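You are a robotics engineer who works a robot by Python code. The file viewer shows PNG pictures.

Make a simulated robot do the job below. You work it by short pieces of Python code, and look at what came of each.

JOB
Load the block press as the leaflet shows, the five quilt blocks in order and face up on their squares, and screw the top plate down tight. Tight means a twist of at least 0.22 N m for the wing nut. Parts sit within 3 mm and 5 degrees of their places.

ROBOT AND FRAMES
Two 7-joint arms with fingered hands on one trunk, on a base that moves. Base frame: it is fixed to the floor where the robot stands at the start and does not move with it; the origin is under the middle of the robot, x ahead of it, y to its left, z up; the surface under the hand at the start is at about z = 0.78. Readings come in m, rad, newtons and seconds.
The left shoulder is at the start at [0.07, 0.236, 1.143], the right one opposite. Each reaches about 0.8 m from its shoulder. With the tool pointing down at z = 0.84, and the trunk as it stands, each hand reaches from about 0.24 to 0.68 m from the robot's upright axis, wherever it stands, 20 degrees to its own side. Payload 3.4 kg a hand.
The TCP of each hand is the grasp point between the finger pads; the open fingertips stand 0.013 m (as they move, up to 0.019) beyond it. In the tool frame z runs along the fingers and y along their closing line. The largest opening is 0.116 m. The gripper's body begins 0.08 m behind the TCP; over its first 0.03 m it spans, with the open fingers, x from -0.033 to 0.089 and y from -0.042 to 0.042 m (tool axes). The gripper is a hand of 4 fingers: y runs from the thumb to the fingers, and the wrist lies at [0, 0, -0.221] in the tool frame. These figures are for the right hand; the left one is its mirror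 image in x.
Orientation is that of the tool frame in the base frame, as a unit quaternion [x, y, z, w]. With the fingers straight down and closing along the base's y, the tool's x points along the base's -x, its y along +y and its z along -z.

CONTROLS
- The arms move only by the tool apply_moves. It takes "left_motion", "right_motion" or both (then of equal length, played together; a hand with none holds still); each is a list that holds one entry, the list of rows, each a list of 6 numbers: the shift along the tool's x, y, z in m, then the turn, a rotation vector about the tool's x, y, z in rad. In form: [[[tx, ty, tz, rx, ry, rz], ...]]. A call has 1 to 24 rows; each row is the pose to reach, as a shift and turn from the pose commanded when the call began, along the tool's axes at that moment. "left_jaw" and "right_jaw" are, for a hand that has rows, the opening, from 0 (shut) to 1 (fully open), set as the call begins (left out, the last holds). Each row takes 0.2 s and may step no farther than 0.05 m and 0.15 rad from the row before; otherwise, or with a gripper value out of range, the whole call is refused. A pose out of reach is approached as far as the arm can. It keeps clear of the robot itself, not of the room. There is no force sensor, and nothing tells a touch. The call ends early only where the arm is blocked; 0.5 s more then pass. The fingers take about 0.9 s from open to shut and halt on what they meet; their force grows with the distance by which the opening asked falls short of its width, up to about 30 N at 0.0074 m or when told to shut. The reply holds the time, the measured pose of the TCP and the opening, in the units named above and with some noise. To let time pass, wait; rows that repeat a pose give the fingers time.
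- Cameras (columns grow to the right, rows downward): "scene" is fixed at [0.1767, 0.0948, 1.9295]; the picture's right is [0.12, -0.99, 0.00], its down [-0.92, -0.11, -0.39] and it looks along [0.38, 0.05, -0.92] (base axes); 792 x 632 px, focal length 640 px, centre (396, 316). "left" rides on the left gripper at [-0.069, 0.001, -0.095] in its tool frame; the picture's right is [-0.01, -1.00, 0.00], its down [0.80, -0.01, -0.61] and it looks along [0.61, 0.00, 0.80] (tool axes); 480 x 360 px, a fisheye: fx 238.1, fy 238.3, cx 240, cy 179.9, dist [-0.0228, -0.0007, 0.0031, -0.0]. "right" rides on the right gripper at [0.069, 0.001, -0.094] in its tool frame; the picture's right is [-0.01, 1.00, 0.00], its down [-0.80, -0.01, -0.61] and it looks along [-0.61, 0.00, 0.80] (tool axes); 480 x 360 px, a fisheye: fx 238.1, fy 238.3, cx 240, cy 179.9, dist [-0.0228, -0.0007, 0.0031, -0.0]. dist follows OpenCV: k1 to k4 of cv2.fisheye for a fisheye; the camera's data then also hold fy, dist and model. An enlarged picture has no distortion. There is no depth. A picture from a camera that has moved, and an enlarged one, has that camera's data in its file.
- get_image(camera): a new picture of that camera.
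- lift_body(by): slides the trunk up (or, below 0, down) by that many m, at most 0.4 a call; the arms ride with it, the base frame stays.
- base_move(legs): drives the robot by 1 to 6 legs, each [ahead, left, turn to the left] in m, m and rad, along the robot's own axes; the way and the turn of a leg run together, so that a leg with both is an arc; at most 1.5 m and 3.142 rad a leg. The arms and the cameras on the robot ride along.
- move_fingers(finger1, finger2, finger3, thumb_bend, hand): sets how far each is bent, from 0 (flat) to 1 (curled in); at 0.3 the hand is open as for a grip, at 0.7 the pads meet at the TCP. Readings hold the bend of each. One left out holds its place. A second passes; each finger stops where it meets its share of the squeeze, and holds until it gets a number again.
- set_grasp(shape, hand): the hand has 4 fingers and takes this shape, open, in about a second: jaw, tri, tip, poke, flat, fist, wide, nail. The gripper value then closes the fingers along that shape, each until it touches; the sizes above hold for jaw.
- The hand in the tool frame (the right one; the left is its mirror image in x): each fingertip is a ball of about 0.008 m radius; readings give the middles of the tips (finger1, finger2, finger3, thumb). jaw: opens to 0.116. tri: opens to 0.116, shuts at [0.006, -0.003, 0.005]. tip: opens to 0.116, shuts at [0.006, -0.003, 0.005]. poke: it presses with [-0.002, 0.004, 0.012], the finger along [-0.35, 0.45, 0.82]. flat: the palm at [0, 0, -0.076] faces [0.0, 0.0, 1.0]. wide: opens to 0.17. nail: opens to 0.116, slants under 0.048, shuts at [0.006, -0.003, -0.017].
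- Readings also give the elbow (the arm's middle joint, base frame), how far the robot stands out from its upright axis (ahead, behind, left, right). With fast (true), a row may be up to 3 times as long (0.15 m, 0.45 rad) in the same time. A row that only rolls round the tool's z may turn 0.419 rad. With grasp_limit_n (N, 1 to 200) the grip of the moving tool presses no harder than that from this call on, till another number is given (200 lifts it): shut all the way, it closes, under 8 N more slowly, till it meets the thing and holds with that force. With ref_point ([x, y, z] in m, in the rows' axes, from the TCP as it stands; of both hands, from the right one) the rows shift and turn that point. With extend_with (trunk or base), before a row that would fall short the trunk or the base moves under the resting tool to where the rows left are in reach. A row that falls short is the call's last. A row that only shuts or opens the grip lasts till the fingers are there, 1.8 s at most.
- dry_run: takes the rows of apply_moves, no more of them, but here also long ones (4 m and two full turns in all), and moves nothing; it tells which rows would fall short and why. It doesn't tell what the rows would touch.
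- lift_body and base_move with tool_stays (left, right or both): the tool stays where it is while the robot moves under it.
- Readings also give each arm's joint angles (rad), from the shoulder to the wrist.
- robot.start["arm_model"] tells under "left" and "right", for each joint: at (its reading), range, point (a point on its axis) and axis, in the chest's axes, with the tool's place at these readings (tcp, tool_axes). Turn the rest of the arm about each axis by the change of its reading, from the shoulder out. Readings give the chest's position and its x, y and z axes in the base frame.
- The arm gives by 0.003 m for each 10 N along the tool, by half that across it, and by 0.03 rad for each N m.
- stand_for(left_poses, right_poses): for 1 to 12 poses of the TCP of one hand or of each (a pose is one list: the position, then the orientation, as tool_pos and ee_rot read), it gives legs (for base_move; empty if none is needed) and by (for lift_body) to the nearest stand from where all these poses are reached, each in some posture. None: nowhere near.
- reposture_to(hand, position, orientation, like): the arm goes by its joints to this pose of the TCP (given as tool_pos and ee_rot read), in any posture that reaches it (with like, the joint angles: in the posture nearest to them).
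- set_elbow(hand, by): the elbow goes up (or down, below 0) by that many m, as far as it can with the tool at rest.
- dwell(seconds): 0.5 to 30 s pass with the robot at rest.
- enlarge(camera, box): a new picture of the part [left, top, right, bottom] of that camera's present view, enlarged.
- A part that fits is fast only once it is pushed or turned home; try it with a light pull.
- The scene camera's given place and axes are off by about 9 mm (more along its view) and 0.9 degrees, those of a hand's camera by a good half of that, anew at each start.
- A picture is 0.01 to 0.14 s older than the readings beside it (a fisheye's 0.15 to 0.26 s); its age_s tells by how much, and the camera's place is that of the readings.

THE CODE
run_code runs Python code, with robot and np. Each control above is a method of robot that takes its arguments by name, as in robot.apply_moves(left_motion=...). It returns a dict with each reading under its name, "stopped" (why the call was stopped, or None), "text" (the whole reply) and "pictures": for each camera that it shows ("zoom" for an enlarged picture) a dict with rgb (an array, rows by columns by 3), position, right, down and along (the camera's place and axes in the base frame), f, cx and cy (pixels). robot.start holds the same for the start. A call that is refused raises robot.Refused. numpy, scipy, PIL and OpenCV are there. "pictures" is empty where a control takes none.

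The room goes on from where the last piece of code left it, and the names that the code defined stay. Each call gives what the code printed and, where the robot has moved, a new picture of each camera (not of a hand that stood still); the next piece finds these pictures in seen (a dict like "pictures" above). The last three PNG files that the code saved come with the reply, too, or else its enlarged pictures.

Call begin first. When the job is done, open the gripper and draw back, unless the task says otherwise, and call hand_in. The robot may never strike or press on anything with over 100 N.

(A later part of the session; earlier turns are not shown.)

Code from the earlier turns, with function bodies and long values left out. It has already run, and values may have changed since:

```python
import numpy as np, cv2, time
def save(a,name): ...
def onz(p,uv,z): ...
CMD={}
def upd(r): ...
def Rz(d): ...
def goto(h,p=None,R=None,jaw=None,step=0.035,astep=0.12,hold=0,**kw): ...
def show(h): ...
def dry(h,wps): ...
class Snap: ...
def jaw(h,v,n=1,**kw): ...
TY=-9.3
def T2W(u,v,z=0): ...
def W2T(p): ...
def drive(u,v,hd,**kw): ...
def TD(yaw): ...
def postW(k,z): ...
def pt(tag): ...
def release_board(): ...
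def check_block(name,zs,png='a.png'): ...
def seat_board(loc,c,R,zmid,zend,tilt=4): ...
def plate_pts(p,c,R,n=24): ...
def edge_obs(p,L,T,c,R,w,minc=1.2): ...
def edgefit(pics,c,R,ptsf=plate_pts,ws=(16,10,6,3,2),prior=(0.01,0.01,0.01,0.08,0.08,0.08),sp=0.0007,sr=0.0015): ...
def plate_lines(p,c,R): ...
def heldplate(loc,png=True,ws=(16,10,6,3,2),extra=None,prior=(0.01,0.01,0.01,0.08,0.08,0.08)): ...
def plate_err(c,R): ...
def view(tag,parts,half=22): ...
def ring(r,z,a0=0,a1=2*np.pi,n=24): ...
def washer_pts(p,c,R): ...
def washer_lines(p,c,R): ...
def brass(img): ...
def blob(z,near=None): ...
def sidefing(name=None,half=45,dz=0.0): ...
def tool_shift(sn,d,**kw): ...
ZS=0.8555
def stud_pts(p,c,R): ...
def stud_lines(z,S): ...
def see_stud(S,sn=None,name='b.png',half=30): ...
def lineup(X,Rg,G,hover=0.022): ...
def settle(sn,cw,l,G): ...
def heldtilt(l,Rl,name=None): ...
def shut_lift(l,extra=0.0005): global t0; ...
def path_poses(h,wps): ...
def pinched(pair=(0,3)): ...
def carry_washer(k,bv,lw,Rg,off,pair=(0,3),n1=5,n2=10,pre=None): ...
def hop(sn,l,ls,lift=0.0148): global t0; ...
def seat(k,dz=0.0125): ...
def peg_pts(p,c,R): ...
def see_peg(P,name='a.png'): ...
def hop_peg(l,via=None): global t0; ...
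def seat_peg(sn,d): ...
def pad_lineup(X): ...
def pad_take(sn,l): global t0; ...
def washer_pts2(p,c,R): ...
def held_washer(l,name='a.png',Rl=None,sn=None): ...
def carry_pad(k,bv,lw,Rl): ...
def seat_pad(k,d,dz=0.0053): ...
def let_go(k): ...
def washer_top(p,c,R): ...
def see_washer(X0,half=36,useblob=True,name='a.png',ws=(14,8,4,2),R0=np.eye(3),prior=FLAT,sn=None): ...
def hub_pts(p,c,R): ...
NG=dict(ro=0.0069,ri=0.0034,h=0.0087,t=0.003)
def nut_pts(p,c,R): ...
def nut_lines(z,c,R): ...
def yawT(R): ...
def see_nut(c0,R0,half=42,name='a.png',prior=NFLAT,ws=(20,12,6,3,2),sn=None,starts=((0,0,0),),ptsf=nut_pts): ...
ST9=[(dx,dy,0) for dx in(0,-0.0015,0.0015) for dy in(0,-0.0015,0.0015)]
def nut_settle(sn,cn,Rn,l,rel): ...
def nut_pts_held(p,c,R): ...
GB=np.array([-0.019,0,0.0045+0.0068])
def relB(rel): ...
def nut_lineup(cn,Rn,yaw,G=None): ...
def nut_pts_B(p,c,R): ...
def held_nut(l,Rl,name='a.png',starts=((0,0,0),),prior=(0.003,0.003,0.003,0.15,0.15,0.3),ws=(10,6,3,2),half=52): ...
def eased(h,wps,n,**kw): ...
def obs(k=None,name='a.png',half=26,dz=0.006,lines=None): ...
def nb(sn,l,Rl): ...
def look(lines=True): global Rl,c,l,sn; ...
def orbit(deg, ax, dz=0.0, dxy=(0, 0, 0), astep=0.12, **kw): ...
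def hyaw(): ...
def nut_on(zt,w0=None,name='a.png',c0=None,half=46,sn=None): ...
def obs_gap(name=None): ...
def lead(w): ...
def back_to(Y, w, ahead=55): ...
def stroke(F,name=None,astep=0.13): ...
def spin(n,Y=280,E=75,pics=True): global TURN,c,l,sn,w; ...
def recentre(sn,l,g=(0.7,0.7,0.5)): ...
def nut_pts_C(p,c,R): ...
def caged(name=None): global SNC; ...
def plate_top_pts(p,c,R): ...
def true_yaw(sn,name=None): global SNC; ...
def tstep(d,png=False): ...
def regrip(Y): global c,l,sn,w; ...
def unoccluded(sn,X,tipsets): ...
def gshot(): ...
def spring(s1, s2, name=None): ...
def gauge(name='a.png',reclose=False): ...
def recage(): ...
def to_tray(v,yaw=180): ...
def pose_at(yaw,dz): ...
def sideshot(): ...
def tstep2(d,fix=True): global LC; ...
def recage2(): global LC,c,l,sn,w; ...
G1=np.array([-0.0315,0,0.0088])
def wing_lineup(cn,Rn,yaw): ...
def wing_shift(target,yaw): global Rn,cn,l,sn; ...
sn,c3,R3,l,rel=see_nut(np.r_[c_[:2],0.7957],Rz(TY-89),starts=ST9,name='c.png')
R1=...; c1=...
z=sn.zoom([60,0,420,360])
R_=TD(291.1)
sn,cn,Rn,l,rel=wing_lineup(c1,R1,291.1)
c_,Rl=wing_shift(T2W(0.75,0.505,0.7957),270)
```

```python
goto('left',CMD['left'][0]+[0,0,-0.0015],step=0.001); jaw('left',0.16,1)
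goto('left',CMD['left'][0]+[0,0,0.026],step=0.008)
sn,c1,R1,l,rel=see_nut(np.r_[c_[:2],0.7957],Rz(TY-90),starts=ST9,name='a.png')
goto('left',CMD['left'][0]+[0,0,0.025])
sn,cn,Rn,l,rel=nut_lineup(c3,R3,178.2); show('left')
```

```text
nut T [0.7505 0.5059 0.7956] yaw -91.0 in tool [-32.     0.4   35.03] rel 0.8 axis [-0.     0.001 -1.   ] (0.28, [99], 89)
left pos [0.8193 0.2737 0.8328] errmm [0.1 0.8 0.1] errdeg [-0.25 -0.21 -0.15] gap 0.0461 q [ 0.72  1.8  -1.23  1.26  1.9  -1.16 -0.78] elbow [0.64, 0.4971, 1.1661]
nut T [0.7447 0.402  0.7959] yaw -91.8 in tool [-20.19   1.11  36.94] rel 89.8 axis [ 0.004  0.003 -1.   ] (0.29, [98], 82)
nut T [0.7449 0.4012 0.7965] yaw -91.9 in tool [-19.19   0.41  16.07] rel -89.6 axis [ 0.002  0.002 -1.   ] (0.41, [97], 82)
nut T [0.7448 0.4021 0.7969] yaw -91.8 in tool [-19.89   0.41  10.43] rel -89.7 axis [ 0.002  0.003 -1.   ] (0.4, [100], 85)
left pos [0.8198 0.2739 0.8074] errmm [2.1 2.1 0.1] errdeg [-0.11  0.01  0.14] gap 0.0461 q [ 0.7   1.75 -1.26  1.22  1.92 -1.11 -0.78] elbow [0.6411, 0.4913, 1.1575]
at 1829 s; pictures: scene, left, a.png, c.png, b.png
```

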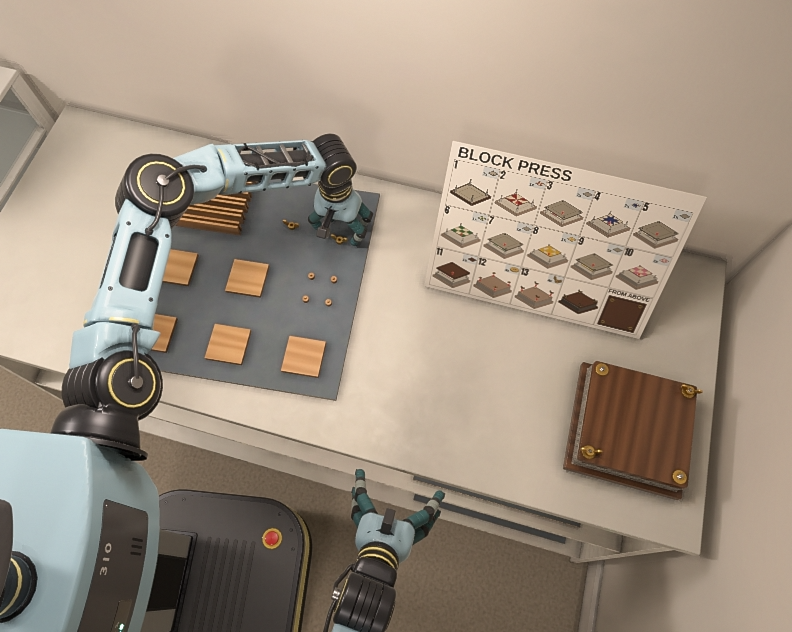

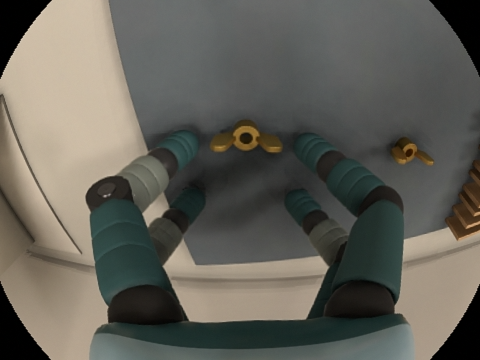

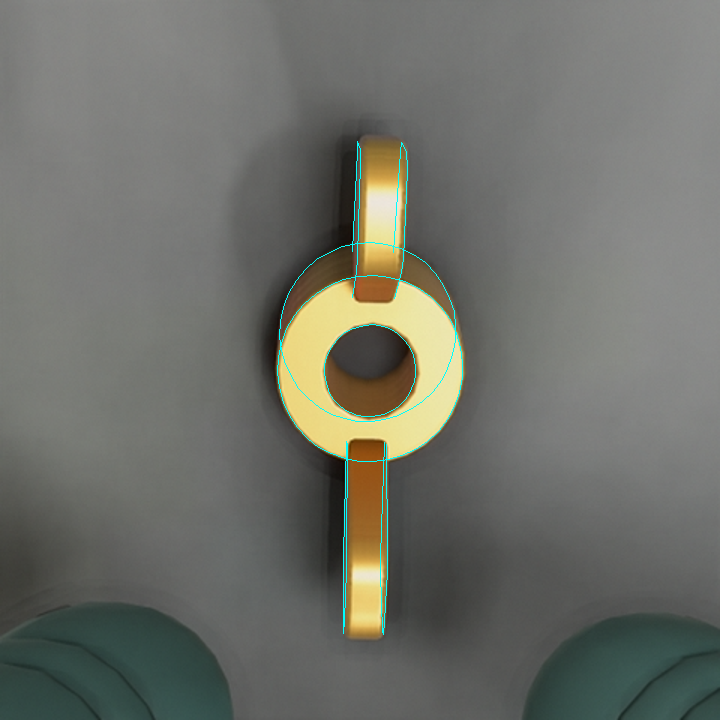

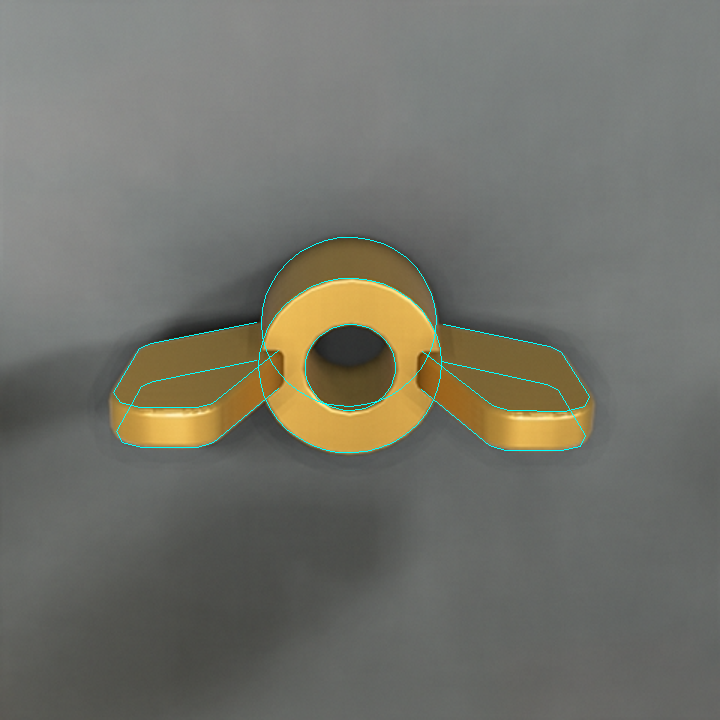

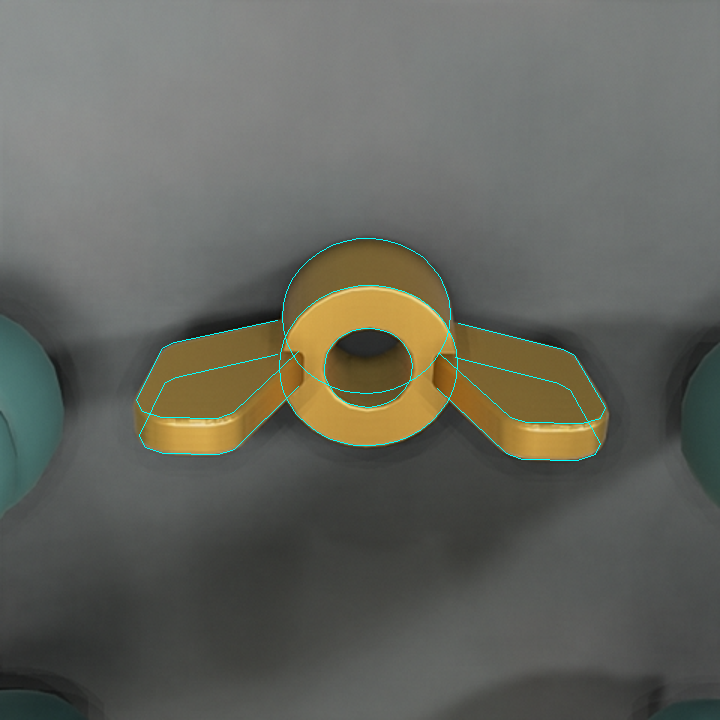

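```python
tool_shift(sn,(l-GB)*[0.7,0.3,0.6],step=0.002)
sn,cn,Rn,l,rel=see_nut(cn,Rn,name=None,starts=ST9[:3],half=52)
if abs(l[0]+0.019)<0.0007:
    Rl=sn.Rt.T@Rn; jaw('left',0,1,grasp_limit_n=8); upd(robot.dwell(seconds=0.6))
    sn,c,l,Rl=held_nut(l,Rl,None)
    goto('left',CMD['left'][0]+[0,0,0.03],step=0.006)
    sn,c,l,Rl=held_nut(l,Rl,'a.png'); show('left')
```

```text
nut T [0.7441 0.4021 0.797 ] yaw -91.9 in tool [-19.2    0.11  11.19] rel -89.6 axis [ 0.001  0.001 -1.   ] (0.39, [100], 90)
nut T [0.7446 0.4023 0.7971] yaw -92.2 in tool [-18.69  -0.13  10.99] rel -89.4 axis [-0.001 -0.015 -1.   ] (0.2, [80], 77)
   tips [ 23.    4.2   3.5   5.3  -7.    4.3 -22.9   4. ] 1832.4
nut T [0.7453 0.4015 0.8276] yaw -92.0 in tool [-18.65   0.1   10.01] rel -89.5 axis [ 0.005  0.001 -1.   ] (0.21, [80], 76)
   tips [ 23.    4.2   3.5   5.3  -7.    4.3 -22.9   4. ] 1834.4
left pos [0.8184 0.2732 0.8379] errmm [1.3 1.4 0. ] errdeg [-0.11  0.01  0.14] gap 0.0203 q [ 0.72  1.8  -1.21  1.27  1.9  -1.17 -0.77] elbow [0.637, 0.4994, 1.1677]
at 1834 s; pictures: scene, left, a.png
```

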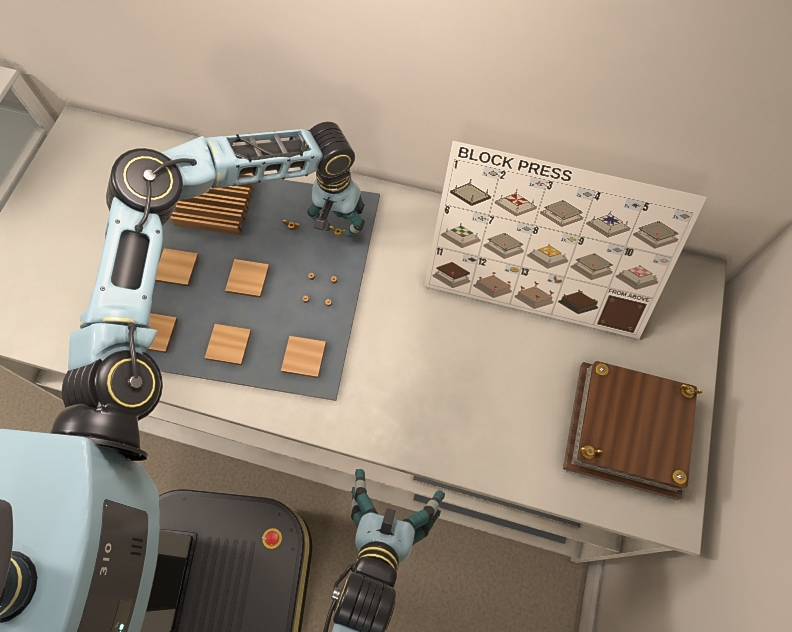

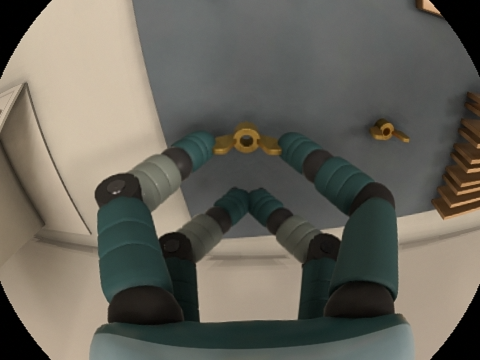

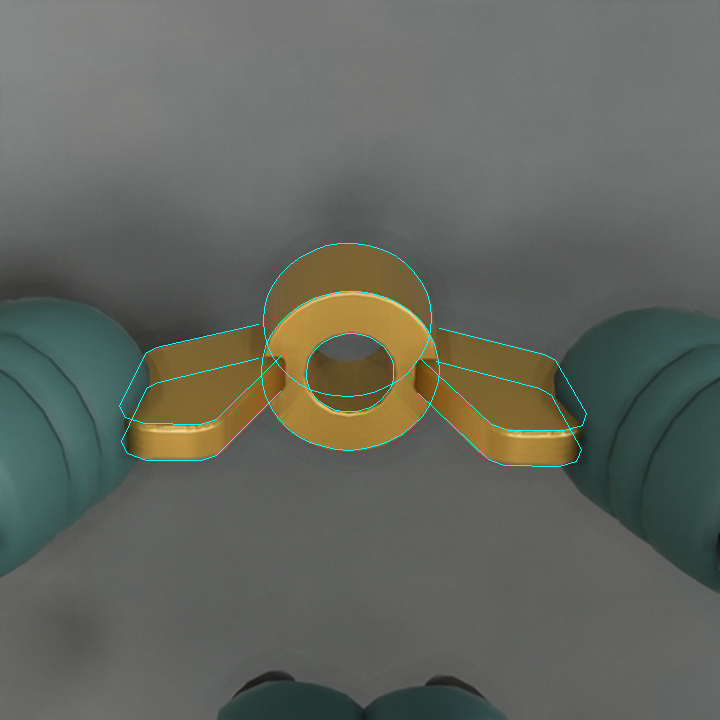

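```python
eased('left',[(T2W(0.72,0.40,0.86),TD(200)),(T2W(0.55,0.37,0.86),TD(270))],22)
sn,c,l,Rl=held_nut(l,Rl,None)
drive(0.04,0.20,-80)
sn,c,l,Rl=held_nut(l,Rl,None); show('left'); print(W2T(CMD['left'][0]))
K='FL'; so=Snap('right'); obs(name='c.png')
lb=l+Rl@[0,0,-NG['h']]; St=postW(K,ZS)
print(dry('left',[(CMD['left'][0]+[0,0,0.045],CMD['left'][1]),pose_at(270,0.03),pose_at(270,0.0),pose_at(180,0),pose_at(100,0),pose_at(200,0),pose_at(310,0)]))
```

```text
nut T [0.5499 0.3534 0.8506] yaw -0.7 in tool [-18.66  -0.57   9.19] rel -89.3 axis [ 0.008 -0.021 -1.   ] (0.24, [77], 64)
   tips [ 21.6   5.3   3.5   5.3  -7.    4.3 -22.9   4. ] 1839.6
base T [  0.0398   0.2025 -79.9265] out [0.52, 0.263, 0.549, 0.332]
nut T [ 0.5533 -0.0026  0.8512] yaw -0.3 in tool [-18.81  -0.56   8.83] rel -89.6 axis [ 0.001 -0.018 -1.   ] (0.21, [80], 76)
   tips [ 21.6   5.3   3.5   5.3  -7.    4.3 -22.9   4. ] 1843.0
left pos [ 0.5481 -0.0734  0.8598] errmm [0.2 0.5 0.1] errdeg [0. 0. 0.] gap 0.0205 q [ 0.55  2.14 -1.05  2.21  1.75 -0.97  1.55] elbow [0.5526, 0.1837, 1.2493]
[0.5526 0.0156 0.8597]
every row is in reach
left fingertips at the last pose, as now bent (base frame): [[0.585, -0.216, 0.87], [0.55, -0.192, 0.869], [0.541, -0.198, 0.87], [0.546, -0.239, 0.87]]
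at 1843 s; pictures: scene, right, left, c.png
```

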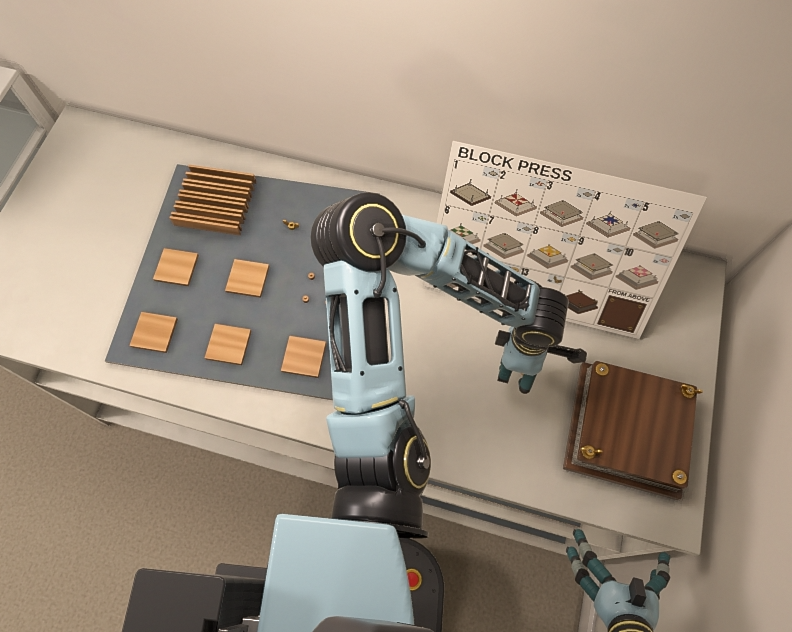

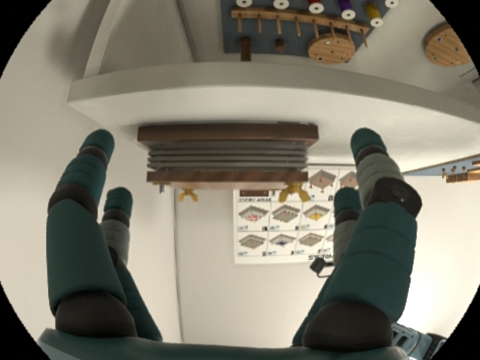

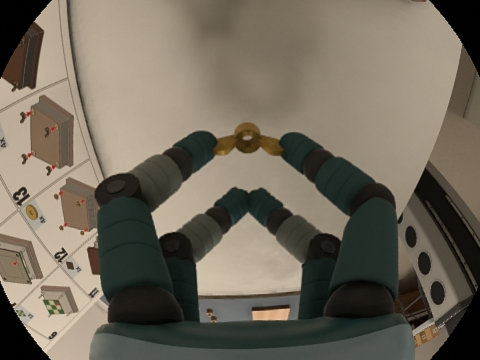

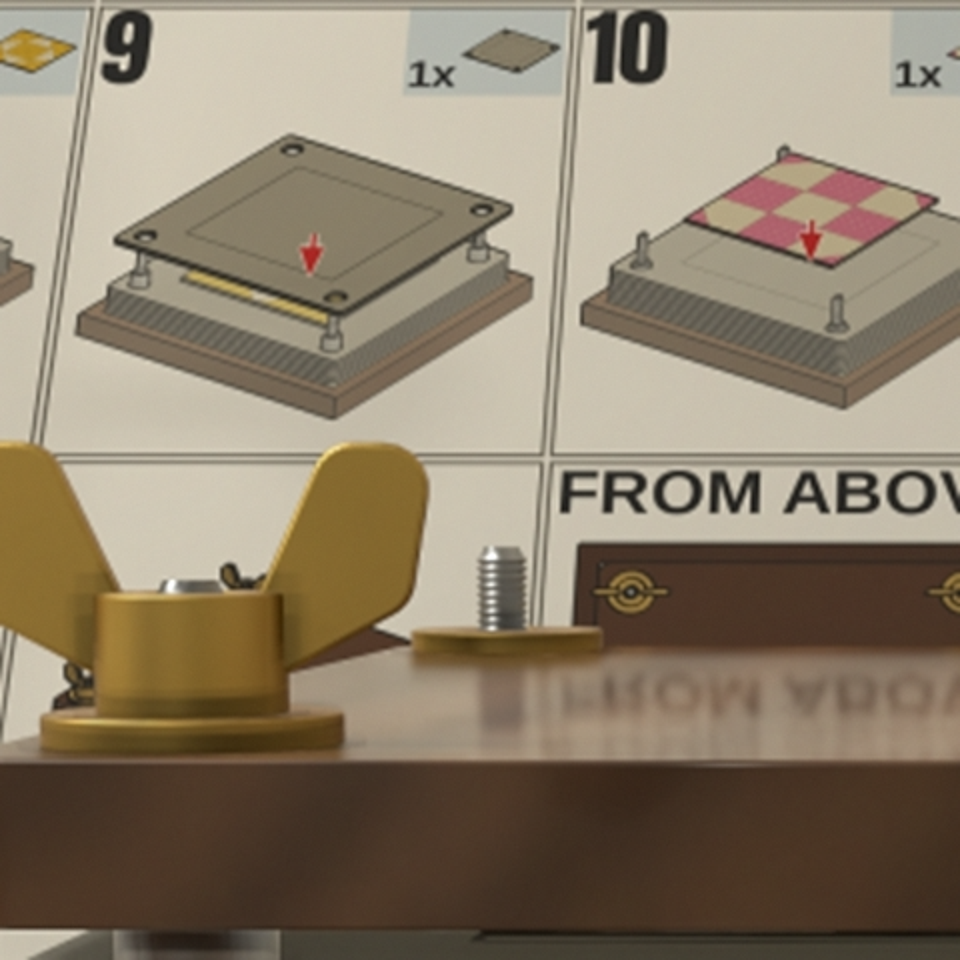

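```python
eased('left',[(CMD['left'][0]+[0,0,0.05],CMD['left'][1]),pose_at(275,0.035)],18)
sn,c,l,Rl=held_nut(l,Rl,None); lb=l+Rl@[0,0,-NG['h']]
goto('left',*pose_at(275,0.012),step=0.008); show('left')
look()
```

```text
nut T [ 0.5955 -0.1331  0.9001] yaw 4.5 in tool [-19.12  -0.56   7.92] rel -89.7 axis [-0.007 -0.018 -1.   ] (0.3, [77], 66)
   tips [ 21.6   5.3   3.5   5.3  -7.    4.3 -22.9   4. ] 1847.8
left pos [ 0.5668 -0.2089  0.8846] errmm [-0.3 -0.3  0.5] errdeg [ 0.08 -0.08 -0.16] gap 0.0205 q [ 0.4   1.53 -0.45  1.72  1.52 -1.52  1.64] elbow [0.5843, 0.0986, 1.123]
nut T [ 0.5948 -0.1336  0.8761] yaw 4.5 in tool [-19.15  -0.56   7.87] rel -89.7 axis [-0.008 -0.015 -1.   ] (0.2, [78], 67)
   tips [ 21.6   5.3   3.5   5.3  -7.    4.3 -22.9   4. ] 1849.5
bottom - stud [ 0.33 -0.25 11.89]
at 1849 s; pictures: scene, left, b.png, a.png
```

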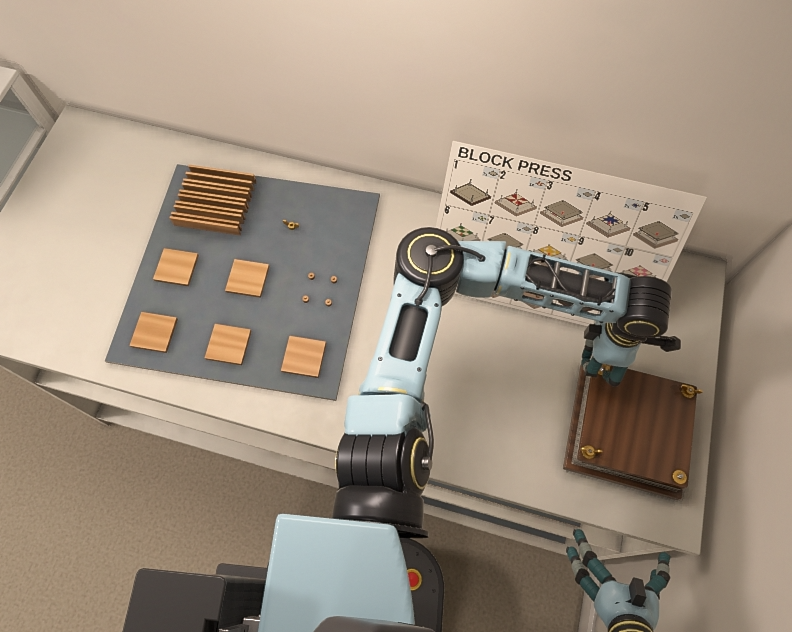

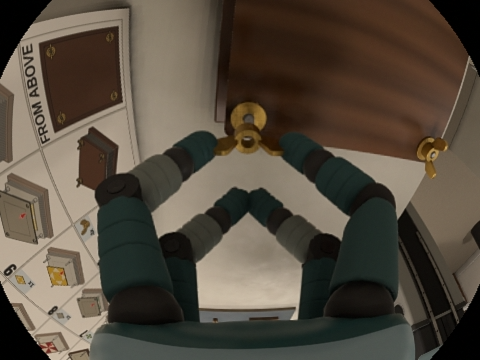

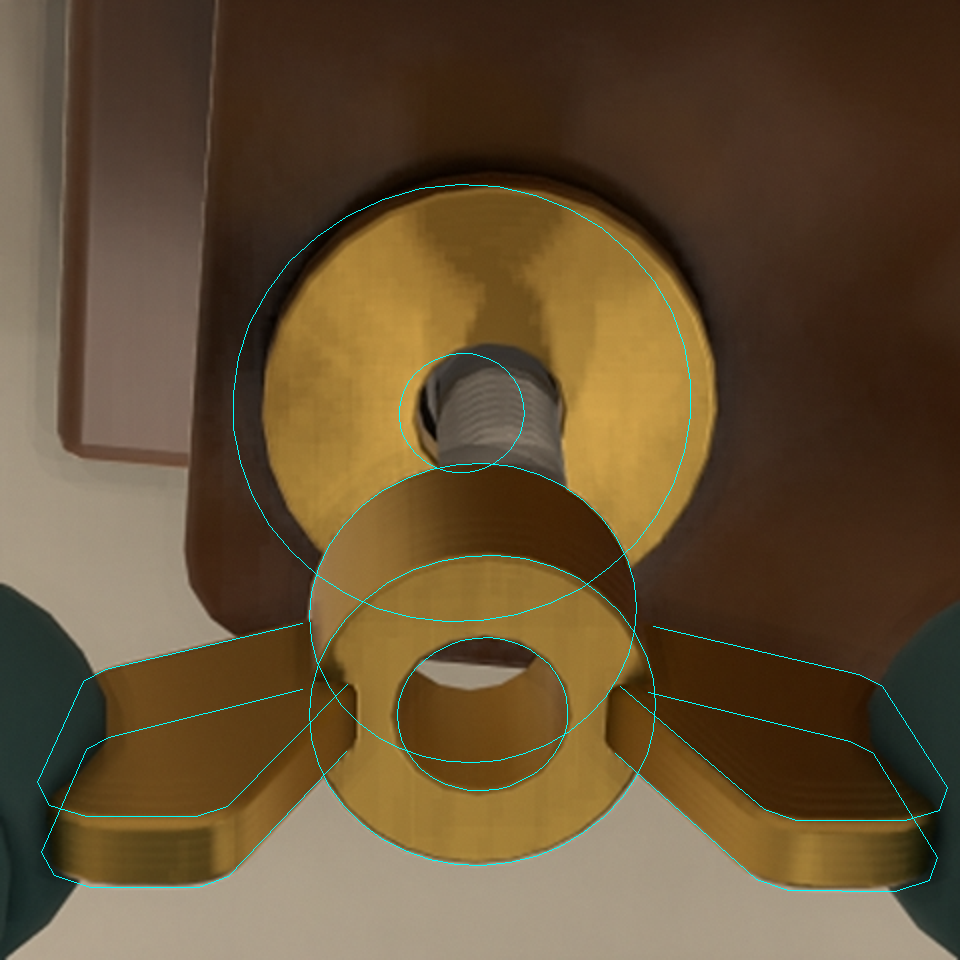

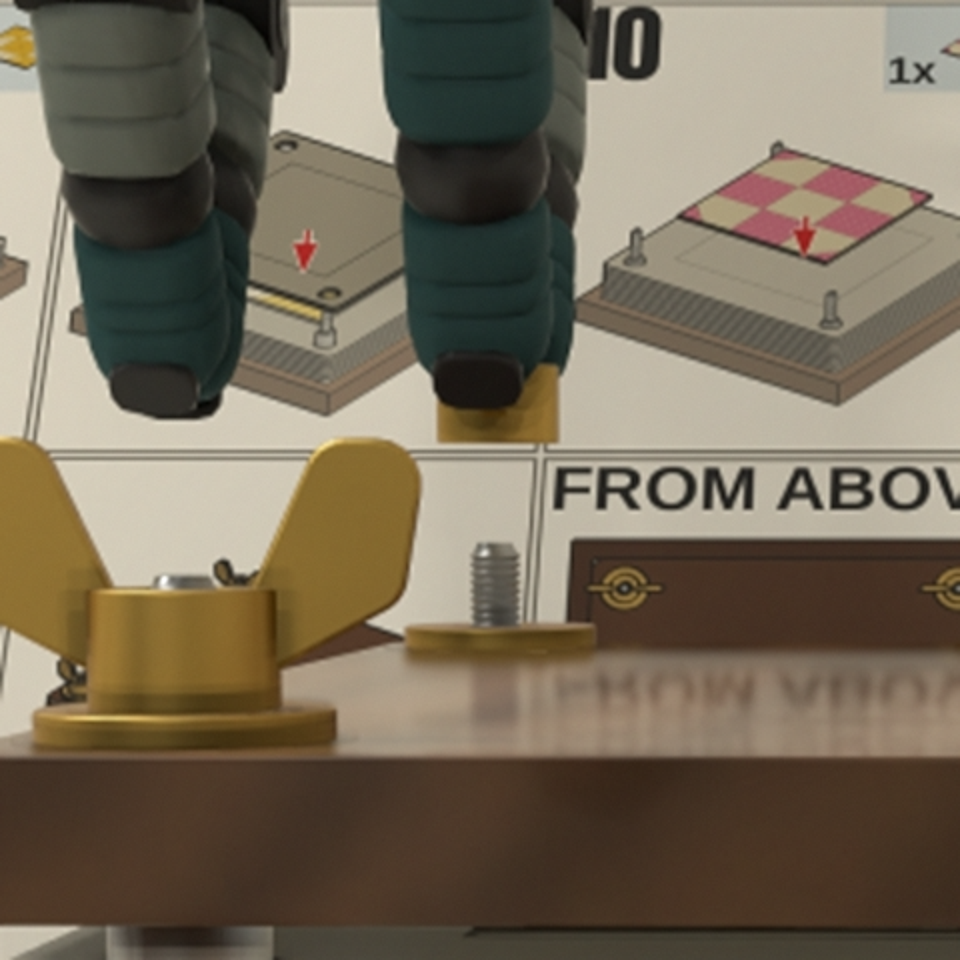

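```python
goto('left',CMD['left'][0]+T2W(-0.0015,0.0,-0.009),step=0.004); show('left'); look()
```

```text
left pos [ 0.5676 -0.2093  0.8759] errmm [ 2.  -0.9  0.8] errdeg [ 0.08 -0.08 -0.16] gap 0.0205 q [ 0.39  1.52 -0.46  1.72  1.51 -1.51  1.65] elbow [0.5832, 0.0945, 1.1201]
nut T [ 0.5946 -0.1342  0.8677] yaw 4.5 in tool [-19.13  -0.57   7.89] rel -89.7 axis [-0.007 -0.017 -1.   ] (0.31, [78], 64)
   tips [ 21.6   5.3   3.5   5.3  -7.    4.3 -22.9   4. ] 1850.9
bottom - stud [ 0.14 -0.93  3.47]
at 1851 s; pictures: scene, left, b.png, a.png
```

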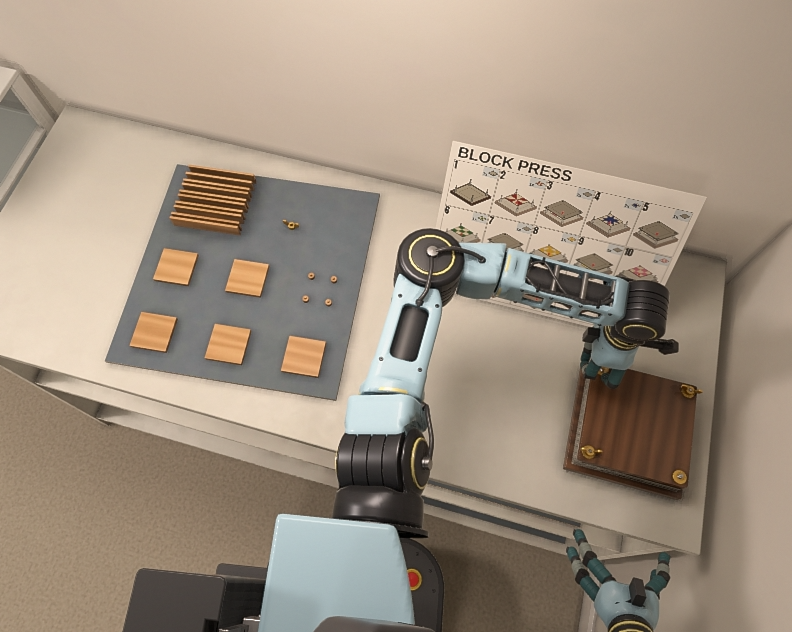

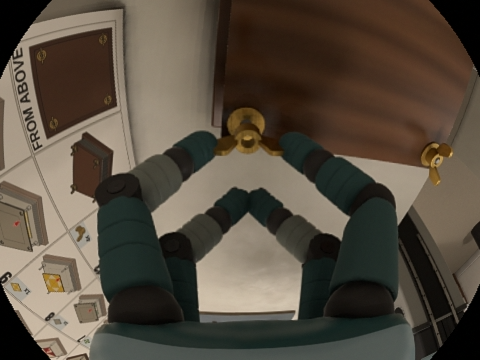

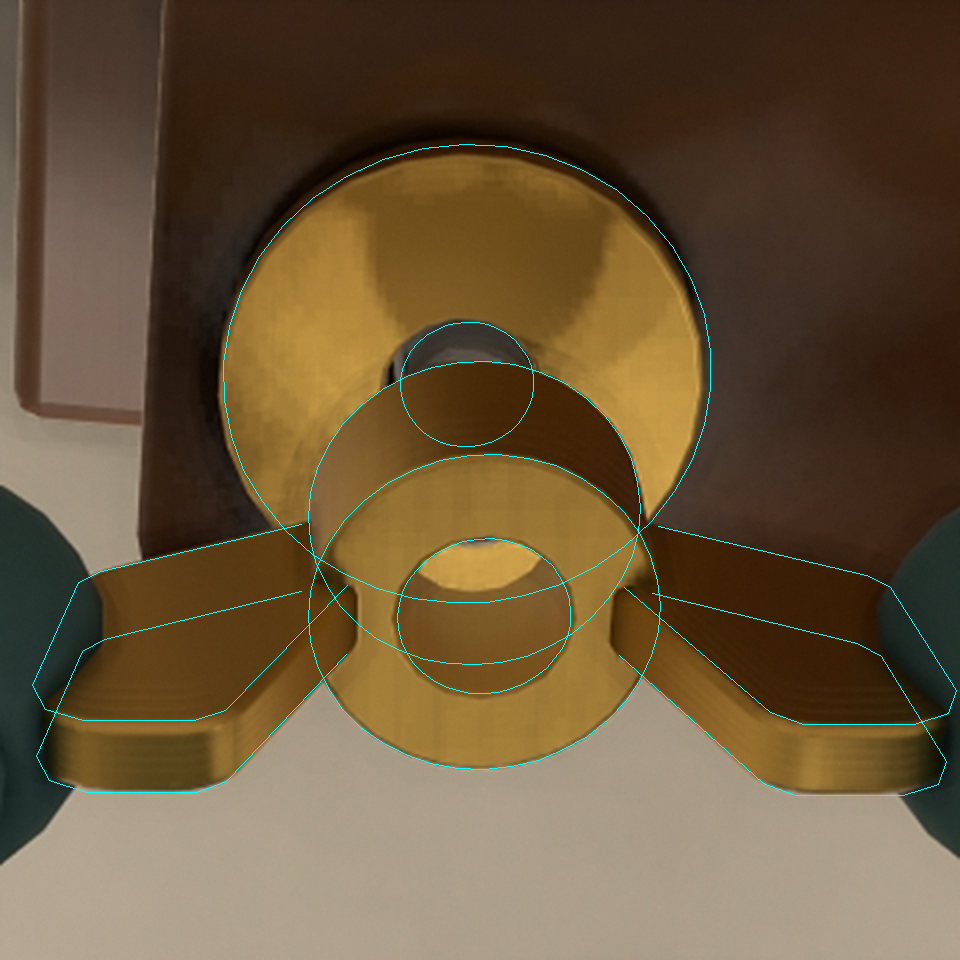

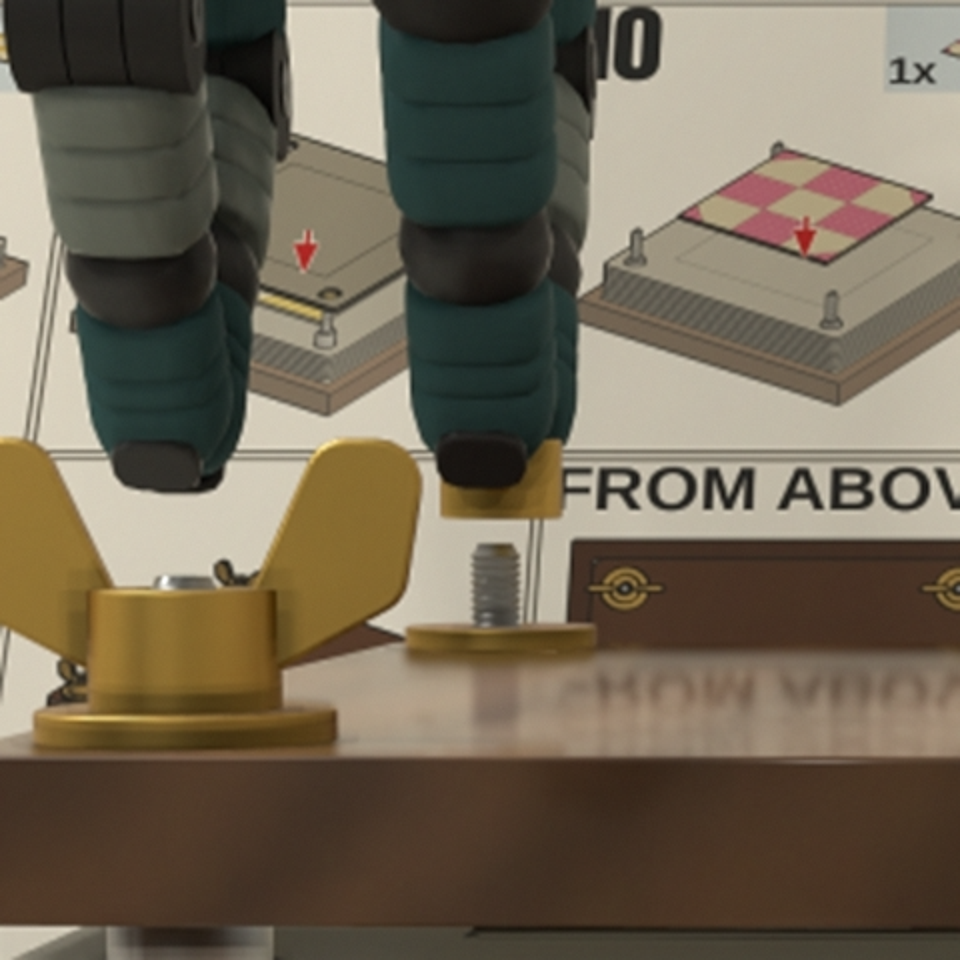

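```python
out=[]
for d in ((0,0.0005,-0.0018),(0,0,-0.003)):
    goto('left',CMD['left'][0]+T2W(*d),step=0.001); show('left'); out.append(sideshot())
look(); out.append(sideshot())
save(cv2.resize(np.hstack(out),None,fx=2.5,fy=2.5,interpolation=cv2.INTER_CUBIC),'a.png')
```

```text
left pos [ 0.5655 -0.2083  0.8737] errmm [-0.2 -0.4  0.4] errdeg [-0.01 -0.16 -0.32] gap 0.0205 q [ 0.38  1.52 -0.46  1.72  1.52 -1.5   1.65] elbow [0.5832, 0.0985, 1.1205]
left pos [ 0.5667 -0.2078  0.8707] errmm [1.  0.1 0.4] errdeg [ 0.08 -0.08 -0.16] gap 0.0205 q [ 0.38  1.53 -0.47  1.72  1.51 -1.49  1.65] elbow [0.5832, 0.0985, 1.1205]
nut T [ 0.5942 -0.1325  0.8624] yaw 4.5 in tool [-19.12  -0.57   7.9 ] rel -89.8 axis [-0.005 -0.017 -1.   ] (0.25, [78], 62)
   tips [ 21.6   5.3   3.5   5.3  -7.    4.3 -22.9   4. ] 1853.0
bottom - stud [-0.25  0.85 -1.83]
at 1853 s; pictures: scene, left, b.png, a.png
```

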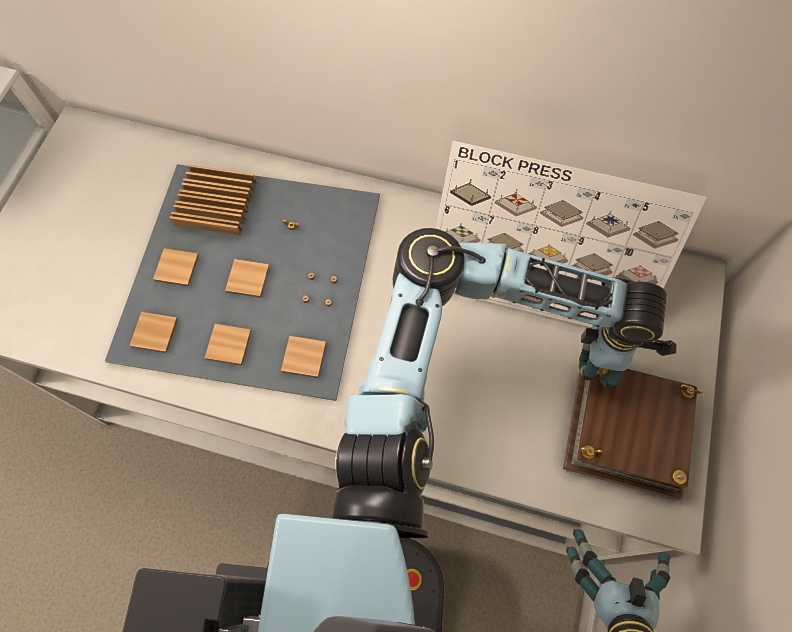

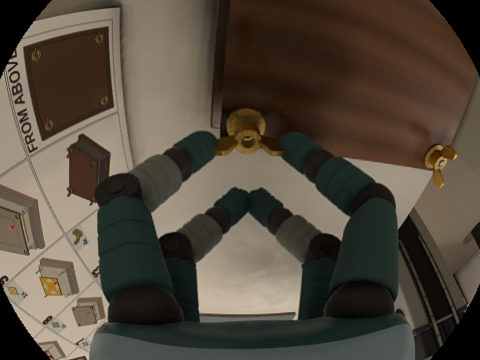

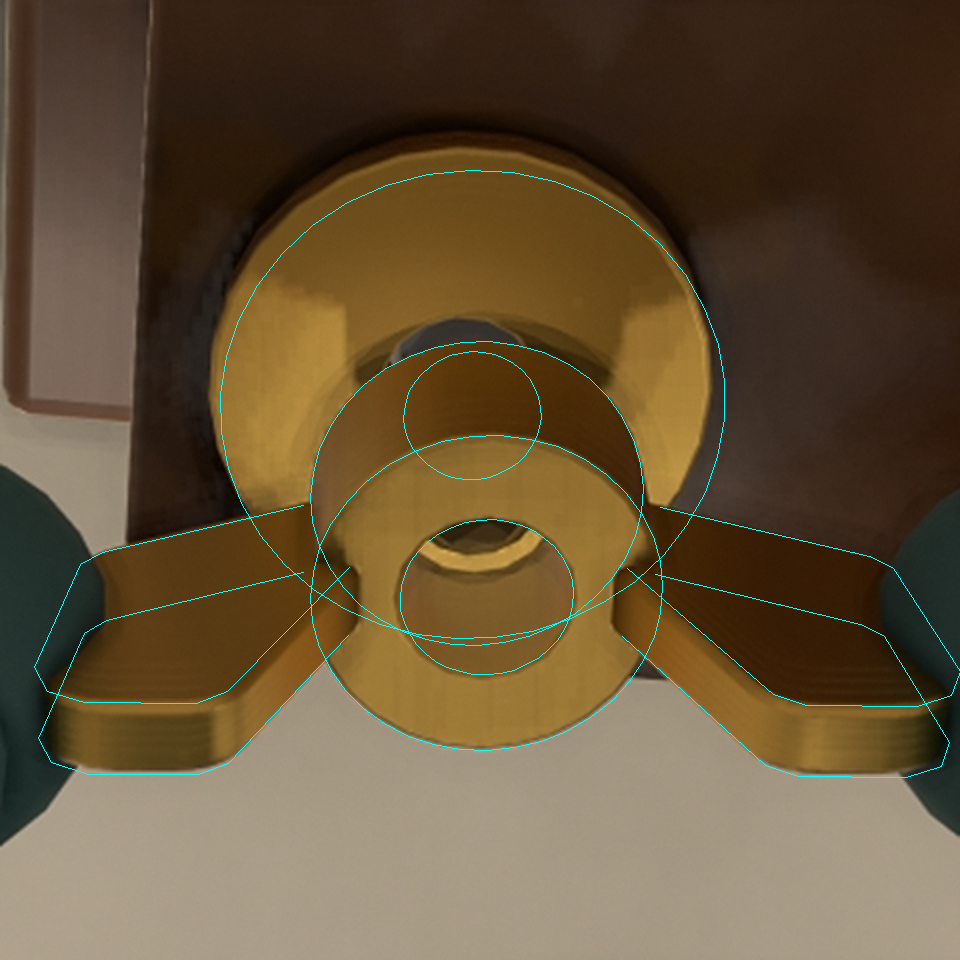

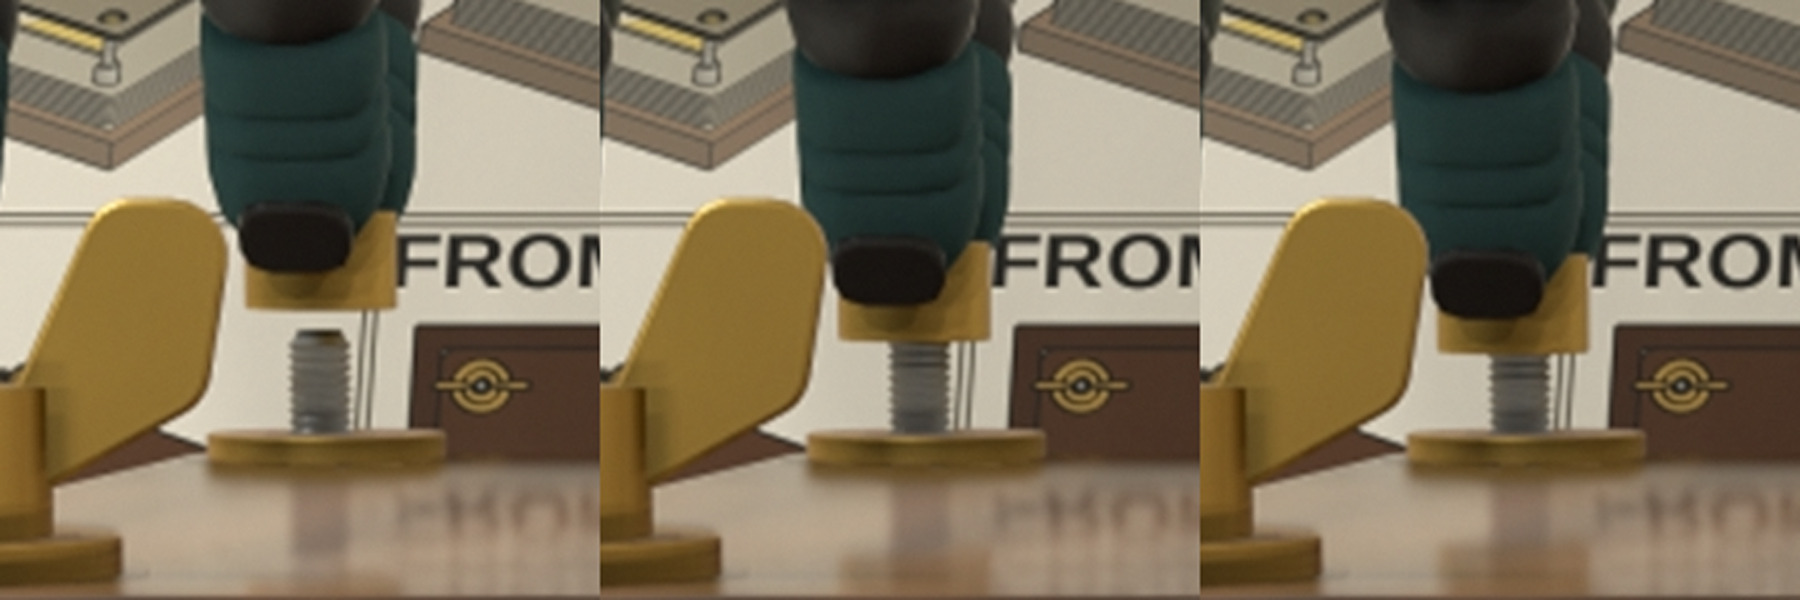

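```python
out=[]
for d in ((0.0001,-0.0004,-0.0013),(0,0,-0.0011),(0,0,-0.0009)):
    goto('left',CMD['left'][0]+T2W(*d),step=0.001); show('left'); sn,c,l,Rl=held_nut(l,Rl,None); out.append(sideshot())
save(cv2.resize(np.hstack(out),None,fx=2.5,fy=2.5,interpolation=cv2.INTER_CUBIC),'a.png')
```

```text
left pos [ 0.5657 -0.2079  0.8703] errmm [-0.1  0.4  1.3] errdeg [ 0.08 -0.08 -0.16] gap 0.0205 q [ 0.38  1.52 -0.47  1.72  1.51 -1.49  1.65] elbow [0.5824, 0.0979, 1.119]
nut T [ 0.5932 -0.1329  0.8617] yaw 4.4 in tool [-19.21  -0.55   7.77] rel -89.6 axis [-0.002 -0.02  -1.   ] (0.36, [77], 62)
   tips [ 21.6   5.3   3.5   5.3  -7.    4.3 -22.9   4. ] 1854.2
left pos [ 0.567  -0.2078  0.8679] errmm [ 1.2  0.5 -0. ] errdeg [ 0.16 -0.01 -0.16] gap 0.0205 q [ 0.38  1.52 -0.47  1.72  1.51 -1.49  1.65] elbow [0.5856, 0.0987, 1.1175]
nut T [ 0.5942 -0.1326  0.8597] yaw 4.1 in tool [-19.03  -0.46   8.02] rel -89.4 axis [ 0.001 -0.004 -1.   ] (0.32, [73], 60)
   tips [ 21.6   5.3   3.5   5.3  -7.    4.3 -22.9   4. ] 1855.4
left pos [ 0.567  -0.2079  0.8678] errmm [1.2 0.4 0.8] errdeg [ 0.16 -0.01 -0.16] gap 0.0205 q [ 0.38  1.52 -0.47  1.72  1.51 -1.49  1.65] elbow [0.5856, 0.0987, 1.1175]
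nut T [ 0.5942 -0.1327  0.8597] yaw 4.3 in tool [-18.87  -0.48   7.87] rel -89.5 axis [ 0.001 -0.003 -1.   ] (0.4, [76], 60)
   tips [ 21.6   5.3   3.5   5.3  -7.    4.3 -23.3   4.4] 1856.2
at 1856 s; pictures: scene, a.png
```

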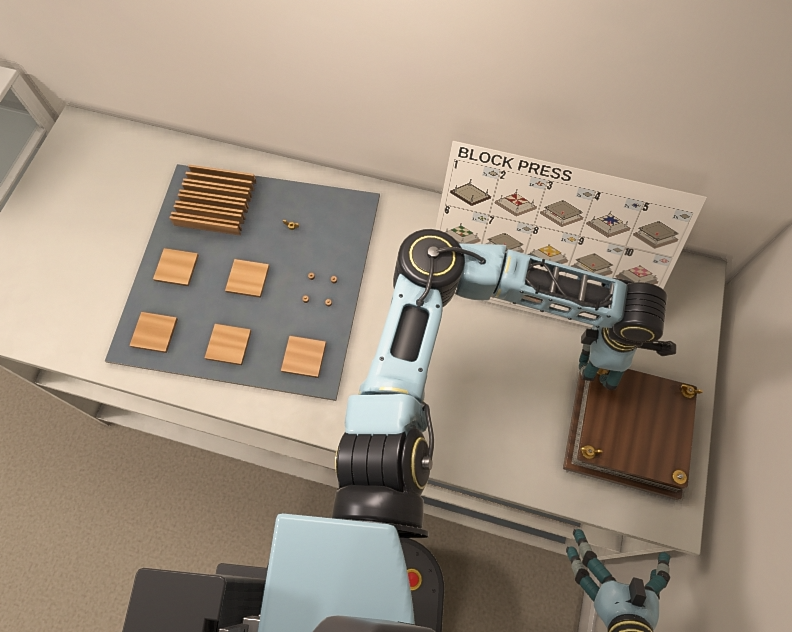

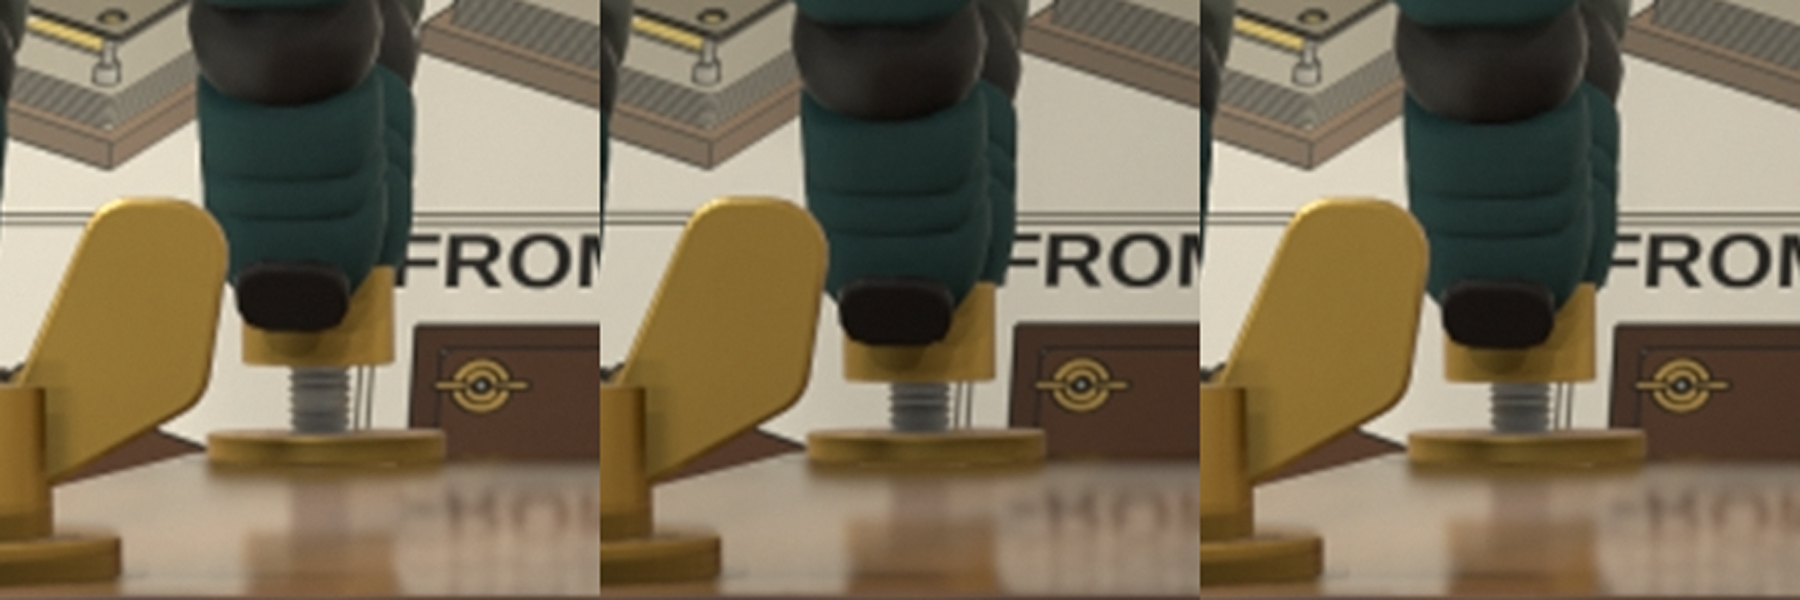

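```python
w0=(yawT(sn.Rt@Rl))%180
orbit(60,l,dz=-0.0002,astep=0.08); o1=sideshot()
sn,c,l,Rl=held_nut(l,Rl,None)
jaw('left',0.36,1,grasp_limit_n=200); o2=sideshot()
sn,c,w,l=nut_on(0.859,name='b.png'); TURN=(w0-w)%180; print(w0,w,TURN); show('left')
save(cv2.resize(np.hstack([o1,o2]),None,fx=3,fy=3,interpolation=cv2.INTER_CUBIC),'c.png')
if 45<TURN<70 and abs(c[2]-0.8593)<0.0015: spin(2,312,100); show('left')
```

```text
nut T [ 0.5938 -0.1332  0.8593] yaw -53.6 in tool [-18.84  -0.79   7.83] rel 88.6 axis [-0.001 -0.002 -1.   ] (0.26, [79], 72)
   tips [ 21.6   5.3   3.5   5.3  -7.    4.3 -23.4   3.5] 1860.0
nut T [ 0.5939 -0.1332  0.8593] yaw 126.6 in tool [-18.92  -0.85   7.95] rel 88.4 axis [-0.002 -0.001 -1.   ] (0.36, [96], 82)
4.2928794062854525 126.56557946152958 57.72729994475587
left pos [ 0.5817 -0.2193  0.8671] errmm [0.6 0.  0.3] errdeg [-0.05  0.22 -0.05] gap 0.0408 q [ 0.42  1.44 -0.46  1.62  1.45 -1.54  0.54] elbow [0.5807, 0.0867, 1.1035]
nut T [ 0.5939 -0.1335  0.8593] yaw 126.7 in tool [-18.53   0.06   7.94] rel -35.1 axis [-0.001 -0.    -1.   ] (0.52, [80], 61)
nut T [ 0.5941 -0.1332  0.8587] yaw 156.7 in tool [-19.46  -0.08   8.41] rel -56.7 axis [-0.003 -0.002 -1.   ] (0.27, [92], 79)
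 stroke 0 advance 150.0 lead 33.3 total 208
nut T [ 0.5946 -0.1331  0.8588] yaw 156.8 in tool [-19.03   0.51   8.73] rel -35.5 axis [ 0.002 -0.    -1.   ] (0.38, [85], 72)
nut T [ 0.5947 -0.1334  0.8589] yaw 156.4 in tool [-19.11  -0.07   9.61] rel -56.3 axis [-0.004  0.004 -1.   ] (0.4, [94], 79)
 stroke 1 advance 180.4 lead 33.6 total 388
left pos [ 0.5655 -0.2462  0.8688] errmm [ 0.9 -0.1  1.9] errdeg [0.24 0.24 0.11] gap 0.0425 q [ 0.59  1.29 -0.52  1.56  1.34 -1.66 -1.45] elbow [0.57, 0.061, 1.0748]
at 1890 s; pictures: scene, left, b.png, c.png, a.png
```

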